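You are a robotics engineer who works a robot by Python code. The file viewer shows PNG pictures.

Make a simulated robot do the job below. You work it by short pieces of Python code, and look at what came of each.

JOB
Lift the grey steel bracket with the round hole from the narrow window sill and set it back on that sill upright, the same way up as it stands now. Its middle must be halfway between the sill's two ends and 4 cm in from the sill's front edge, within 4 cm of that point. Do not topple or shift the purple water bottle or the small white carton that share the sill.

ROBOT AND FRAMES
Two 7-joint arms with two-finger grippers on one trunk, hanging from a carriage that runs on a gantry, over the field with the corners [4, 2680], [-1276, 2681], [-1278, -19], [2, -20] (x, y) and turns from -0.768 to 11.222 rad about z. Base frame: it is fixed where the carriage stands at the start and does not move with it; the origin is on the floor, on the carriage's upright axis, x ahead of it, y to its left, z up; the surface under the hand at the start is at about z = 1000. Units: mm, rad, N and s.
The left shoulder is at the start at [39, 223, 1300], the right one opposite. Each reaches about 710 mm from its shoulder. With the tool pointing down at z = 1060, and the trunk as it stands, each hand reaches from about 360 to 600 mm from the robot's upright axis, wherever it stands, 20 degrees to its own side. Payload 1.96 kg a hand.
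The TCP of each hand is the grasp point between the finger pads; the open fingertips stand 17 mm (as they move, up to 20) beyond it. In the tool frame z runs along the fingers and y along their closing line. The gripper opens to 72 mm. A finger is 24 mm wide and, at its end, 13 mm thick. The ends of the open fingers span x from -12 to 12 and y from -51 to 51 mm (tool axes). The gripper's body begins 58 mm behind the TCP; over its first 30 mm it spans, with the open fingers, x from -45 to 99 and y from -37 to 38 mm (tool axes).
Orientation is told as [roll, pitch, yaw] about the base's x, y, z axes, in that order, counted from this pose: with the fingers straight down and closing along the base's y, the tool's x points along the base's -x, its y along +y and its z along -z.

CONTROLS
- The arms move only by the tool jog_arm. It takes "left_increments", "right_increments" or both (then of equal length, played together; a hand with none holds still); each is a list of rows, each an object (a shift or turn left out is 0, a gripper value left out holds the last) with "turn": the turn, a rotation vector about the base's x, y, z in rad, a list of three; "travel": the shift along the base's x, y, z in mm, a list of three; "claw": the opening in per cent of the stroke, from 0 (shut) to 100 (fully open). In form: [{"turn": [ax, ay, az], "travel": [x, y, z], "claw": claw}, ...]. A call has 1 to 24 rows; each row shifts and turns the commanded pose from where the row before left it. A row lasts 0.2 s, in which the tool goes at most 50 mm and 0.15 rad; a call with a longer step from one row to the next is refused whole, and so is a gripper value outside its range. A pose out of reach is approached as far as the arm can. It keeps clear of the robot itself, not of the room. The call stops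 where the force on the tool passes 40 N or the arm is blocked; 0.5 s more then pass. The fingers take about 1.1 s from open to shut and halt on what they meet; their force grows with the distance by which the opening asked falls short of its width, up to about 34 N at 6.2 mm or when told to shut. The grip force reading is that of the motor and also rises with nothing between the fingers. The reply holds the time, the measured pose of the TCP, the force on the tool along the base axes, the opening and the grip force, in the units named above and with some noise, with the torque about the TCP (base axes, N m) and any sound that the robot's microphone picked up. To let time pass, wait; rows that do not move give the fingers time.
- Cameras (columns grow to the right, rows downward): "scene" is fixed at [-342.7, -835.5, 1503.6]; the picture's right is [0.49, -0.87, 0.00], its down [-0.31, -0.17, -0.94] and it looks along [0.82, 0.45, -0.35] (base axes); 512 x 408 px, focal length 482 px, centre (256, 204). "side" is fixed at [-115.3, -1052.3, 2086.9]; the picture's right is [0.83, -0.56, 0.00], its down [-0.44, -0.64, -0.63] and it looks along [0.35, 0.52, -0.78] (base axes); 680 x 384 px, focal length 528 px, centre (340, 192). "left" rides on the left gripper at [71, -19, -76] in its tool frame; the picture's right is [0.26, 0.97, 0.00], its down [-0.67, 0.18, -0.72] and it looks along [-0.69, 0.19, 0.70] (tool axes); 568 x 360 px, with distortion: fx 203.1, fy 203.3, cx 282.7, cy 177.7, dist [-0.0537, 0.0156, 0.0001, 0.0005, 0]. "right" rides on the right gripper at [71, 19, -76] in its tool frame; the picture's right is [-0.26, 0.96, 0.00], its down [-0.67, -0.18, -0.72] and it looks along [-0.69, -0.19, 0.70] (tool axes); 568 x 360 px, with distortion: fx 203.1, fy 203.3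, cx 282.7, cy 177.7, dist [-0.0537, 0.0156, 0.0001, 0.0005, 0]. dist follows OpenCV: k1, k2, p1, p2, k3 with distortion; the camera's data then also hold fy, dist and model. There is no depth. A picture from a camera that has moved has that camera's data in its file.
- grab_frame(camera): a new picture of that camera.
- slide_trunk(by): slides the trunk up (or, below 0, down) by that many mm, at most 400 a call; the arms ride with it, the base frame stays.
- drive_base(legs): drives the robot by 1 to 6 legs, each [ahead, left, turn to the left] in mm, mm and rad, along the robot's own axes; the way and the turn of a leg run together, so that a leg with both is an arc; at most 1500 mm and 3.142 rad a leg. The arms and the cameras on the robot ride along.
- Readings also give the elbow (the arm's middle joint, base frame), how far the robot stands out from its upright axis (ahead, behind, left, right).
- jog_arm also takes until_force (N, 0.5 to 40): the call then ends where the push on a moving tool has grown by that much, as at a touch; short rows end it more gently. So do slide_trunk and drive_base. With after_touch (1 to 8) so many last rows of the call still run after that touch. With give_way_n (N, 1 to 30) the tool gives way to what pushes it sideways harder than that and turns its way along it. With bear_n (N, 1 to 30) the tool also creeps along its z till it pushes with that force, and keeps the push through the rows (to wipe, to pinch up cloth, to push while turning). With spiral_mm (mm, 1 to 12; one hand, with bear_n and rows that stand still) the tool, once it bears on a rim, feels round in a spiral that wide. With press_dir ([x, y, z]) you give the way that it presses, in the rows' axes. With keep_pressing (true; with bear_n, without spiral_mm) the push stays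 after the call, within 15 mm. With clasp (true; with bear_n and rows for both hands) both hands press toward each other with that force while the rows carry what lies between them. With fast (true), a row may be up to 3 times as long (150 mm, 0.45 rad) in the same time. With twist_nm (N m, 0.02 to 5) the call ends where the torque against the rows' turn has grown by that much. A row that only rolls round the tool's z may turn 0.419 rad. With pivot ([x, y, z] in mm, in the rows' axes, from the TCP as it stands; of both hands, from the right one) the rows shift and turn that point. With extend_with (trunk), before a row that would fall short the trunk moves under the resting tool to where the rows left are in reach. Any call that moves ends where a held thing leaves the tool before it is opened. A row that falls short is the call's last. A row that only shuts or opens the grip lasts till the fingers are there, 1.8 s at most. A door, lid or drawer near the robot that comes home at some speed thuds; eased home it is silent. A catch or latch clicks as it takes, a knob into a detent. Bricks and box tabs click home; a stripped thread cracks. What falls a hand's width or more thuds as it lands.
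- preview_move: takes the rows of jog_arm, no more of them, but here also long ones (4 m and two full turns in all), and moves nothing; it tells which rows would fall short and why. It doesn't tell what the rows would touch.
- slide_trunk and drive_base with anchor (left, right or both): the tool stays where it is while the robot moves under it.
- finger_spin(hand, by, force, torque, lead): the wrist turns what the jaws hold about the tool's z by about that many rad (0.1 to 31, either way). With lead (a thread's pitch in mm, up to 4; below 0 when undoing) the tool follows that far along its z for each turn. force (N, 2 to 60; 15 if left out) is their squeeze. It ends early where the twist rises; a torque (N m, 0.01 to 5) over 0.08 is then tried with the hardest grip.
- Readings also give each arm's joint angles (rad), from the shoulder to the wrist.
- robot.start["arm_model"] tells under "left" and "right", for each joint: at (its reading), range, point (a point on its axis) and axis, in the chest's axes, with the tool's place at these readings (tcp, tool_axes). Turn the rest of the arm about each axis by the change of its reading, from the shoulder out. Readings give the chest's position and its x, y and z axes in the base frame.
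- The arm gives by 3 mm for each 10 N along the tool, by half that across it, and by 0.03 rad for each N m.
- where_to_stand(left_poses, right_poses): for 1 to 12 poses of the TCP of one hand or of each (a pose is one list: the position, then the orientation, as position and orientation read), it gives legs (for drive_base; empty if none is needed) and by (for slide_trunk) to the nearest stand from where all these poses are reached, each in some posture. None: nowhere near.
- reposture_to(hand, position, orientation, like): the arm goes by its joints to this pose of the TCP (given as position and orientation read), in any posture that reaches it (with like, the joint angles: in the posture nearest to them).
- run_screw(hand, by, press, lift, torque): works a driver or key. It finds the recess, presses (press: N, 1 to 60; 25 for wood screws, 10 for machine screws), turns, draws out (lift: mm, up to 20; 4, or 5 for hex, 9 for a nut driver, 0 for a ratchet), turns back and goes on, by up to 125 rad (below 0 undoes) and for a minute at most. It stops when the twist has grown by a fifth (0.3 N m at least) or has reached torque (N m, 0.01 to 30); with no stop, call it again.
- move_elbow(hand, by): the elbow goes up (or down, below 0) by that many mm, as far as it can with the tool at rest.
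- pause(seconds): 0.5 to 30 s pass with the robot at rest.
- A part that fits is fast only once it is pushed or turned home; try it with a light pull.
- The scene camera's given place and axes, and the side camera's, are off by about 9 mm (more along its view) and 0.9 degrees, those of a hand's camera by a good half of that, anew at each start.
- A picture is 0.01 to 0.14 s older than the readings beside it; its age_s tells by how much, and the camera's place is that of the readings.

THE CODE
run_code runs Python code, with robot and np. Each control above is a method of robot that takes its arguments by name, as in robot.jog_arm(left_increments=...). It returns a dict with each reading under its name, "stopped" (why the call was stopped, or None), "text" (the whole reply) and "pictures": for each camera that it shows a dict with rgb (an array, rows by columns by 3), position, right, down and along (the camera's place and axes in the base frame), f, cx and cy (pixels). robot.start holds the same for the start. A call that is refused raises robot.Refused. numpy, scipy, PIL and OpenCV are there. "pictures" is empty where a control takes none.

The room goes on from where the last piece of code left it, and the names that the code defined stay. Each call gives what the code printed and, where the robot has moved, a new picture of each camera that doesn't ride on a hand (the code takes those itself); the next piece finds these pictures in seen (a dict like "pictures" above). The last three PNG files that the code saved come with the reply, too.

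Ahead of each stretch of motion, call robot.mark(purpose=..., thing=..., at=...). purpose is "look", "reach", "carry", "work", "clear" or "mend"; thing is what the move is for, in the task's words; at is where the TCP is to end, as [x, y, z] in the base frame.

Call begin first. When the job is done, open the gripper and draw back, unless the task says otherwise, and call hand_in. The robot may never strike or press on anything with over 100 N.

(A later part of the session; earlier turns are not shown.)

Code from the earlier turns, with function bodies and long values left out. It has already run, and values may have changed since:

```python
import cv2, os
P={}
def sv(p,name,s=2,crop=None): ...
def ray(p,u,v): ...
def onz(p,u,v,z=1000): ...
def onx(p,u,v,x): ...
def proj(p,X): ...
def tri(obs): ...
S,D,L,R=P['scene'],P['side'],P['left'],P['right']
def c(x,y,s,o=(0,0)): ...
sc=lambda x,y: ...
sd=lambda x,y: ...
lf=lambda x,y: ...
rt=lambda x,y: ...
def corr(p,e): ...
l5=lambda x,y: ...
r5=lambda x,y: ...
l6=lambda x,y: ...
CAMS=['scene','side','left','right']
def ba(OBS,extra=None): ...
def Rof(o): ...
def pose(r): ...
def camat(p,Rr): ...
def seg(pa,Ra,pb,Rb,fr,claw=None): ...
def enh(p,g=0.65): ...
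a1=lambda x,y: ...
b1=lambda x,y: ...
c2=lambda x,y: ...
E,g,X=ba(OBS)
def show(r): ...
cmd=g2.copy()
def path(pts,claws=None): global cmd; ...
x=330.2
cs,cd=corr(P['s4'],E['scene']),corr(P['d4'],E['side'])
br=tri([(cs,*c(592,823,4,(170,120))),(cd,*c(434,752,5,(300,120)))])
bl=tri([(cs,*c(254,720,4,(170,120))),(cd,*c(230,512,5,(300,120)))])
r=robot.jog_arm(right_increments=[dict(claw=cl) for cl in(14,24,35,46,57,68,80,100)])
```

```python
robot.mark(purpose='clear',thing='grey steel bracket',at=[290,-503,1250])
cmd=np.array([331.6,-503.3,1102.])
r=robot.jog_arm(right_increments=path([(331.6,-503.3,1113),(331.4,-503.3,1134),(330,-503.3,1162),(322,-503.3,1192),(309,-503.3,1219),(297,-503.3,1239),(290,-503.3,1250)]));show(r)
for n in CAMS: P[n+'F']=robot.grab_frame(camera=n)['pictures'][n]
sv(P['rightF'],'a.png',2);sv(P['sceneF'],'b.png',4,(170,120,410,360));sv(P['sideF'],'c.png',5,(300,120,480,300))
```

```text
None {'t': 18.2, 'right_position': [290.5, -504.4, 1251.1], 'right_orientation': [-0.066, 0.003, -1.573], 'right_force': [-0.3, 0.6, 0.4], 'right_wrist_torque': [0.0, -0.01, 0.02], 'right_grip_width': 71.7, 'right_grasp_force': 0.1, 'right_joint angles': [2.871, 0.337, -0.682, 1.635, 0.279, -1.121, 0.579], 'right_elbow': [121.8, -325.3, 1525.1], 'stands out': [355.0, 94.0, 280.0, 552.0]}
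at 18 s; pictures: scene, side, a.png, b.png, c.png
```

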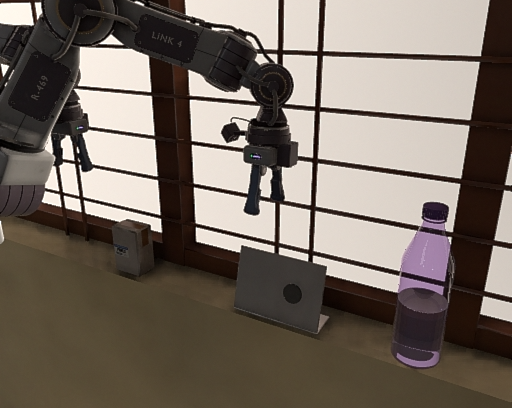

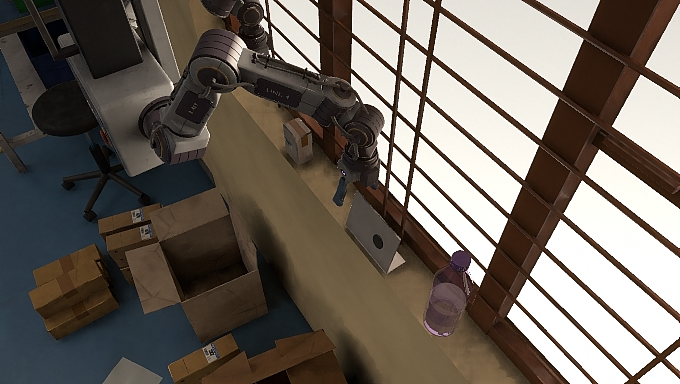

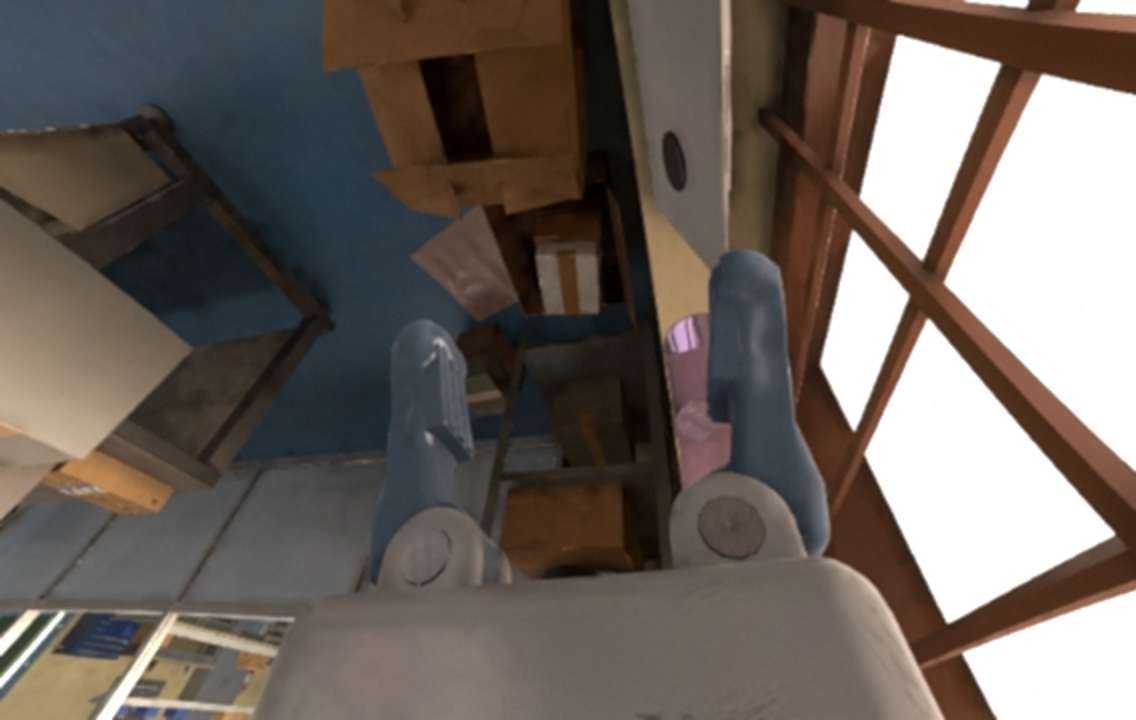

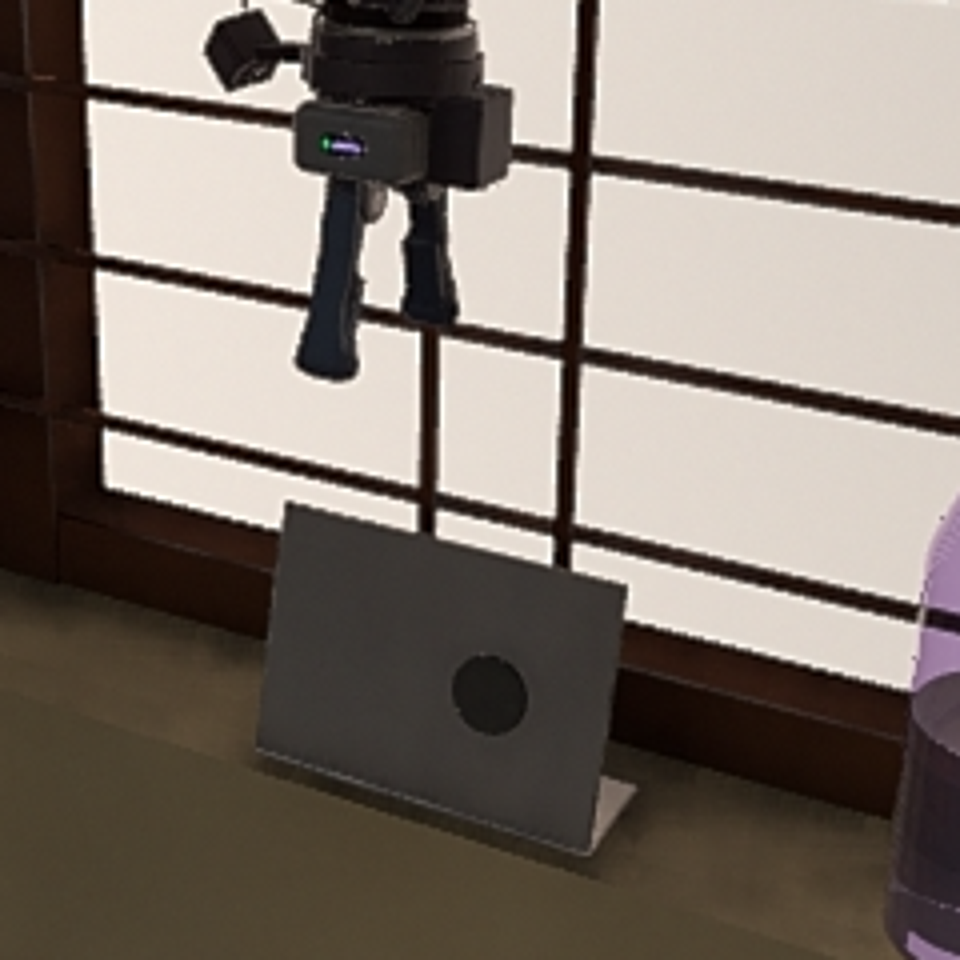

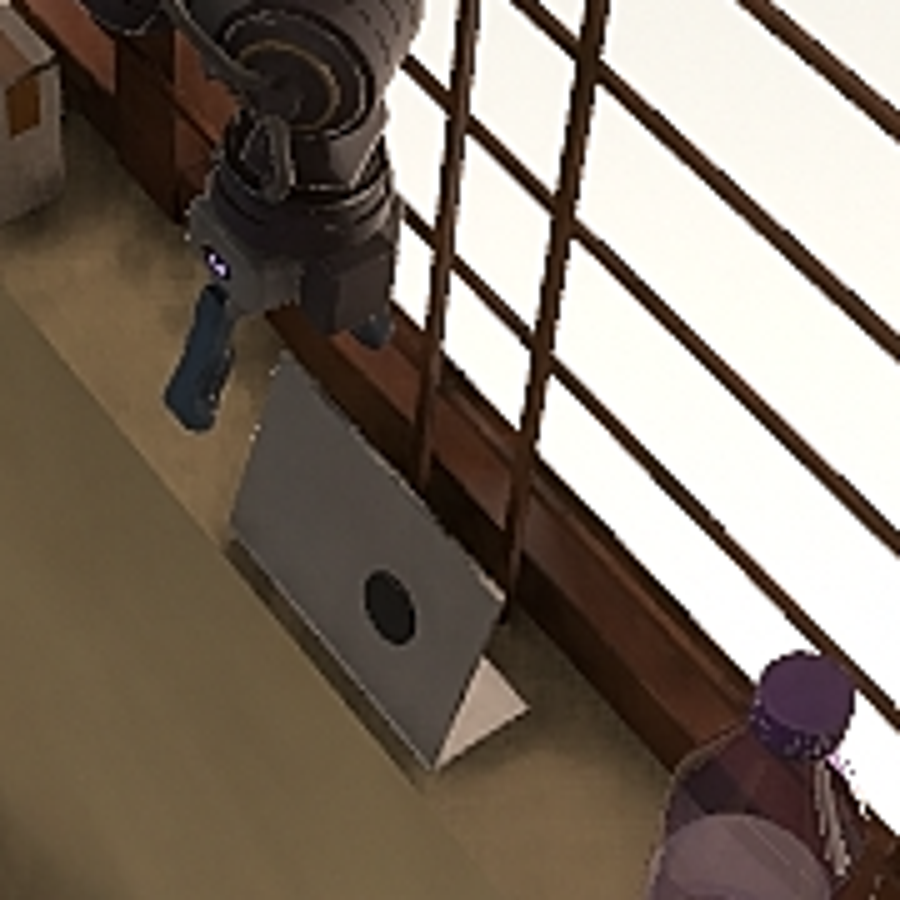

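```python
cs,cd=corr(P['sceneF'],E['scene']),corr(P['sideF'],E['side'])
F={k:tri([(cs,*c(*a,4,(170,120))),(cd,*c(*b,5,(300,120)))]) for k,(a,b) in dict(TL=((287,501),(283,352)),TR=((628,585),(505,597)),BL=((256,751),(229,532)),BR=((591,857),(433,772)),FR=((637,789),(528,708))).items()}
print(F)
mid=np.array([(F['BR'][0][0]+F['FR'][0][0])/2,np.mean([F[k][0][1] for k in('TL','TR','BL','BR')])])
print('middle',mid,'off by',mid-[g[1]+40,(X['endF'][1]+X['endF2'][1])/2])
for n,(x0,y0,x1,y1) in dict(carton=(110,216,156,280),bottle=(388,198,458,370)).items():
    a=cv2.cvtColor(S['rgb'],cv2.COLOR_RGB2GRAY);b=cv2.cvtColor(P['sceneF']['rgb'],cv2.COLOR_RGB2GRAY)
    m=cv2.matchTemplate(b[y0-5:y1+5,x0-5:x1+5],a[y0:y1,x0:x1],cv2.TM_CCOEFF_NORMED);print(n,m.max(),np.array(np.unravel_index(m.argmax(),m.shape))-5)
```

```text
{'TL': (array([ 352.2, -421. , 1121.3]), [0.2, 0.2]), 'TR': (array([ 352.6, -588.9, 1122.2]), [0.4, 0.4]), 'BL': (array([ 319.2, -424.3, 1006. ]), [1.1, 1.1]), 'BR': (array([ 320.5, -591.9, 1006.6]), [0.3, 0.3]), 'FR': (array([ 378.8, -589.8, 1006.4]), [0.0, 0.0])}
middle [ 349.65  -506.525] off by [-2.289 -1.756]
carton 0.9988471 [0 0]
bottle 0.99988014 [0 0]
at 18 s; pictures: none, as the robot has not moved
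```

Request:
hand_in()

```text
Handed in.
```

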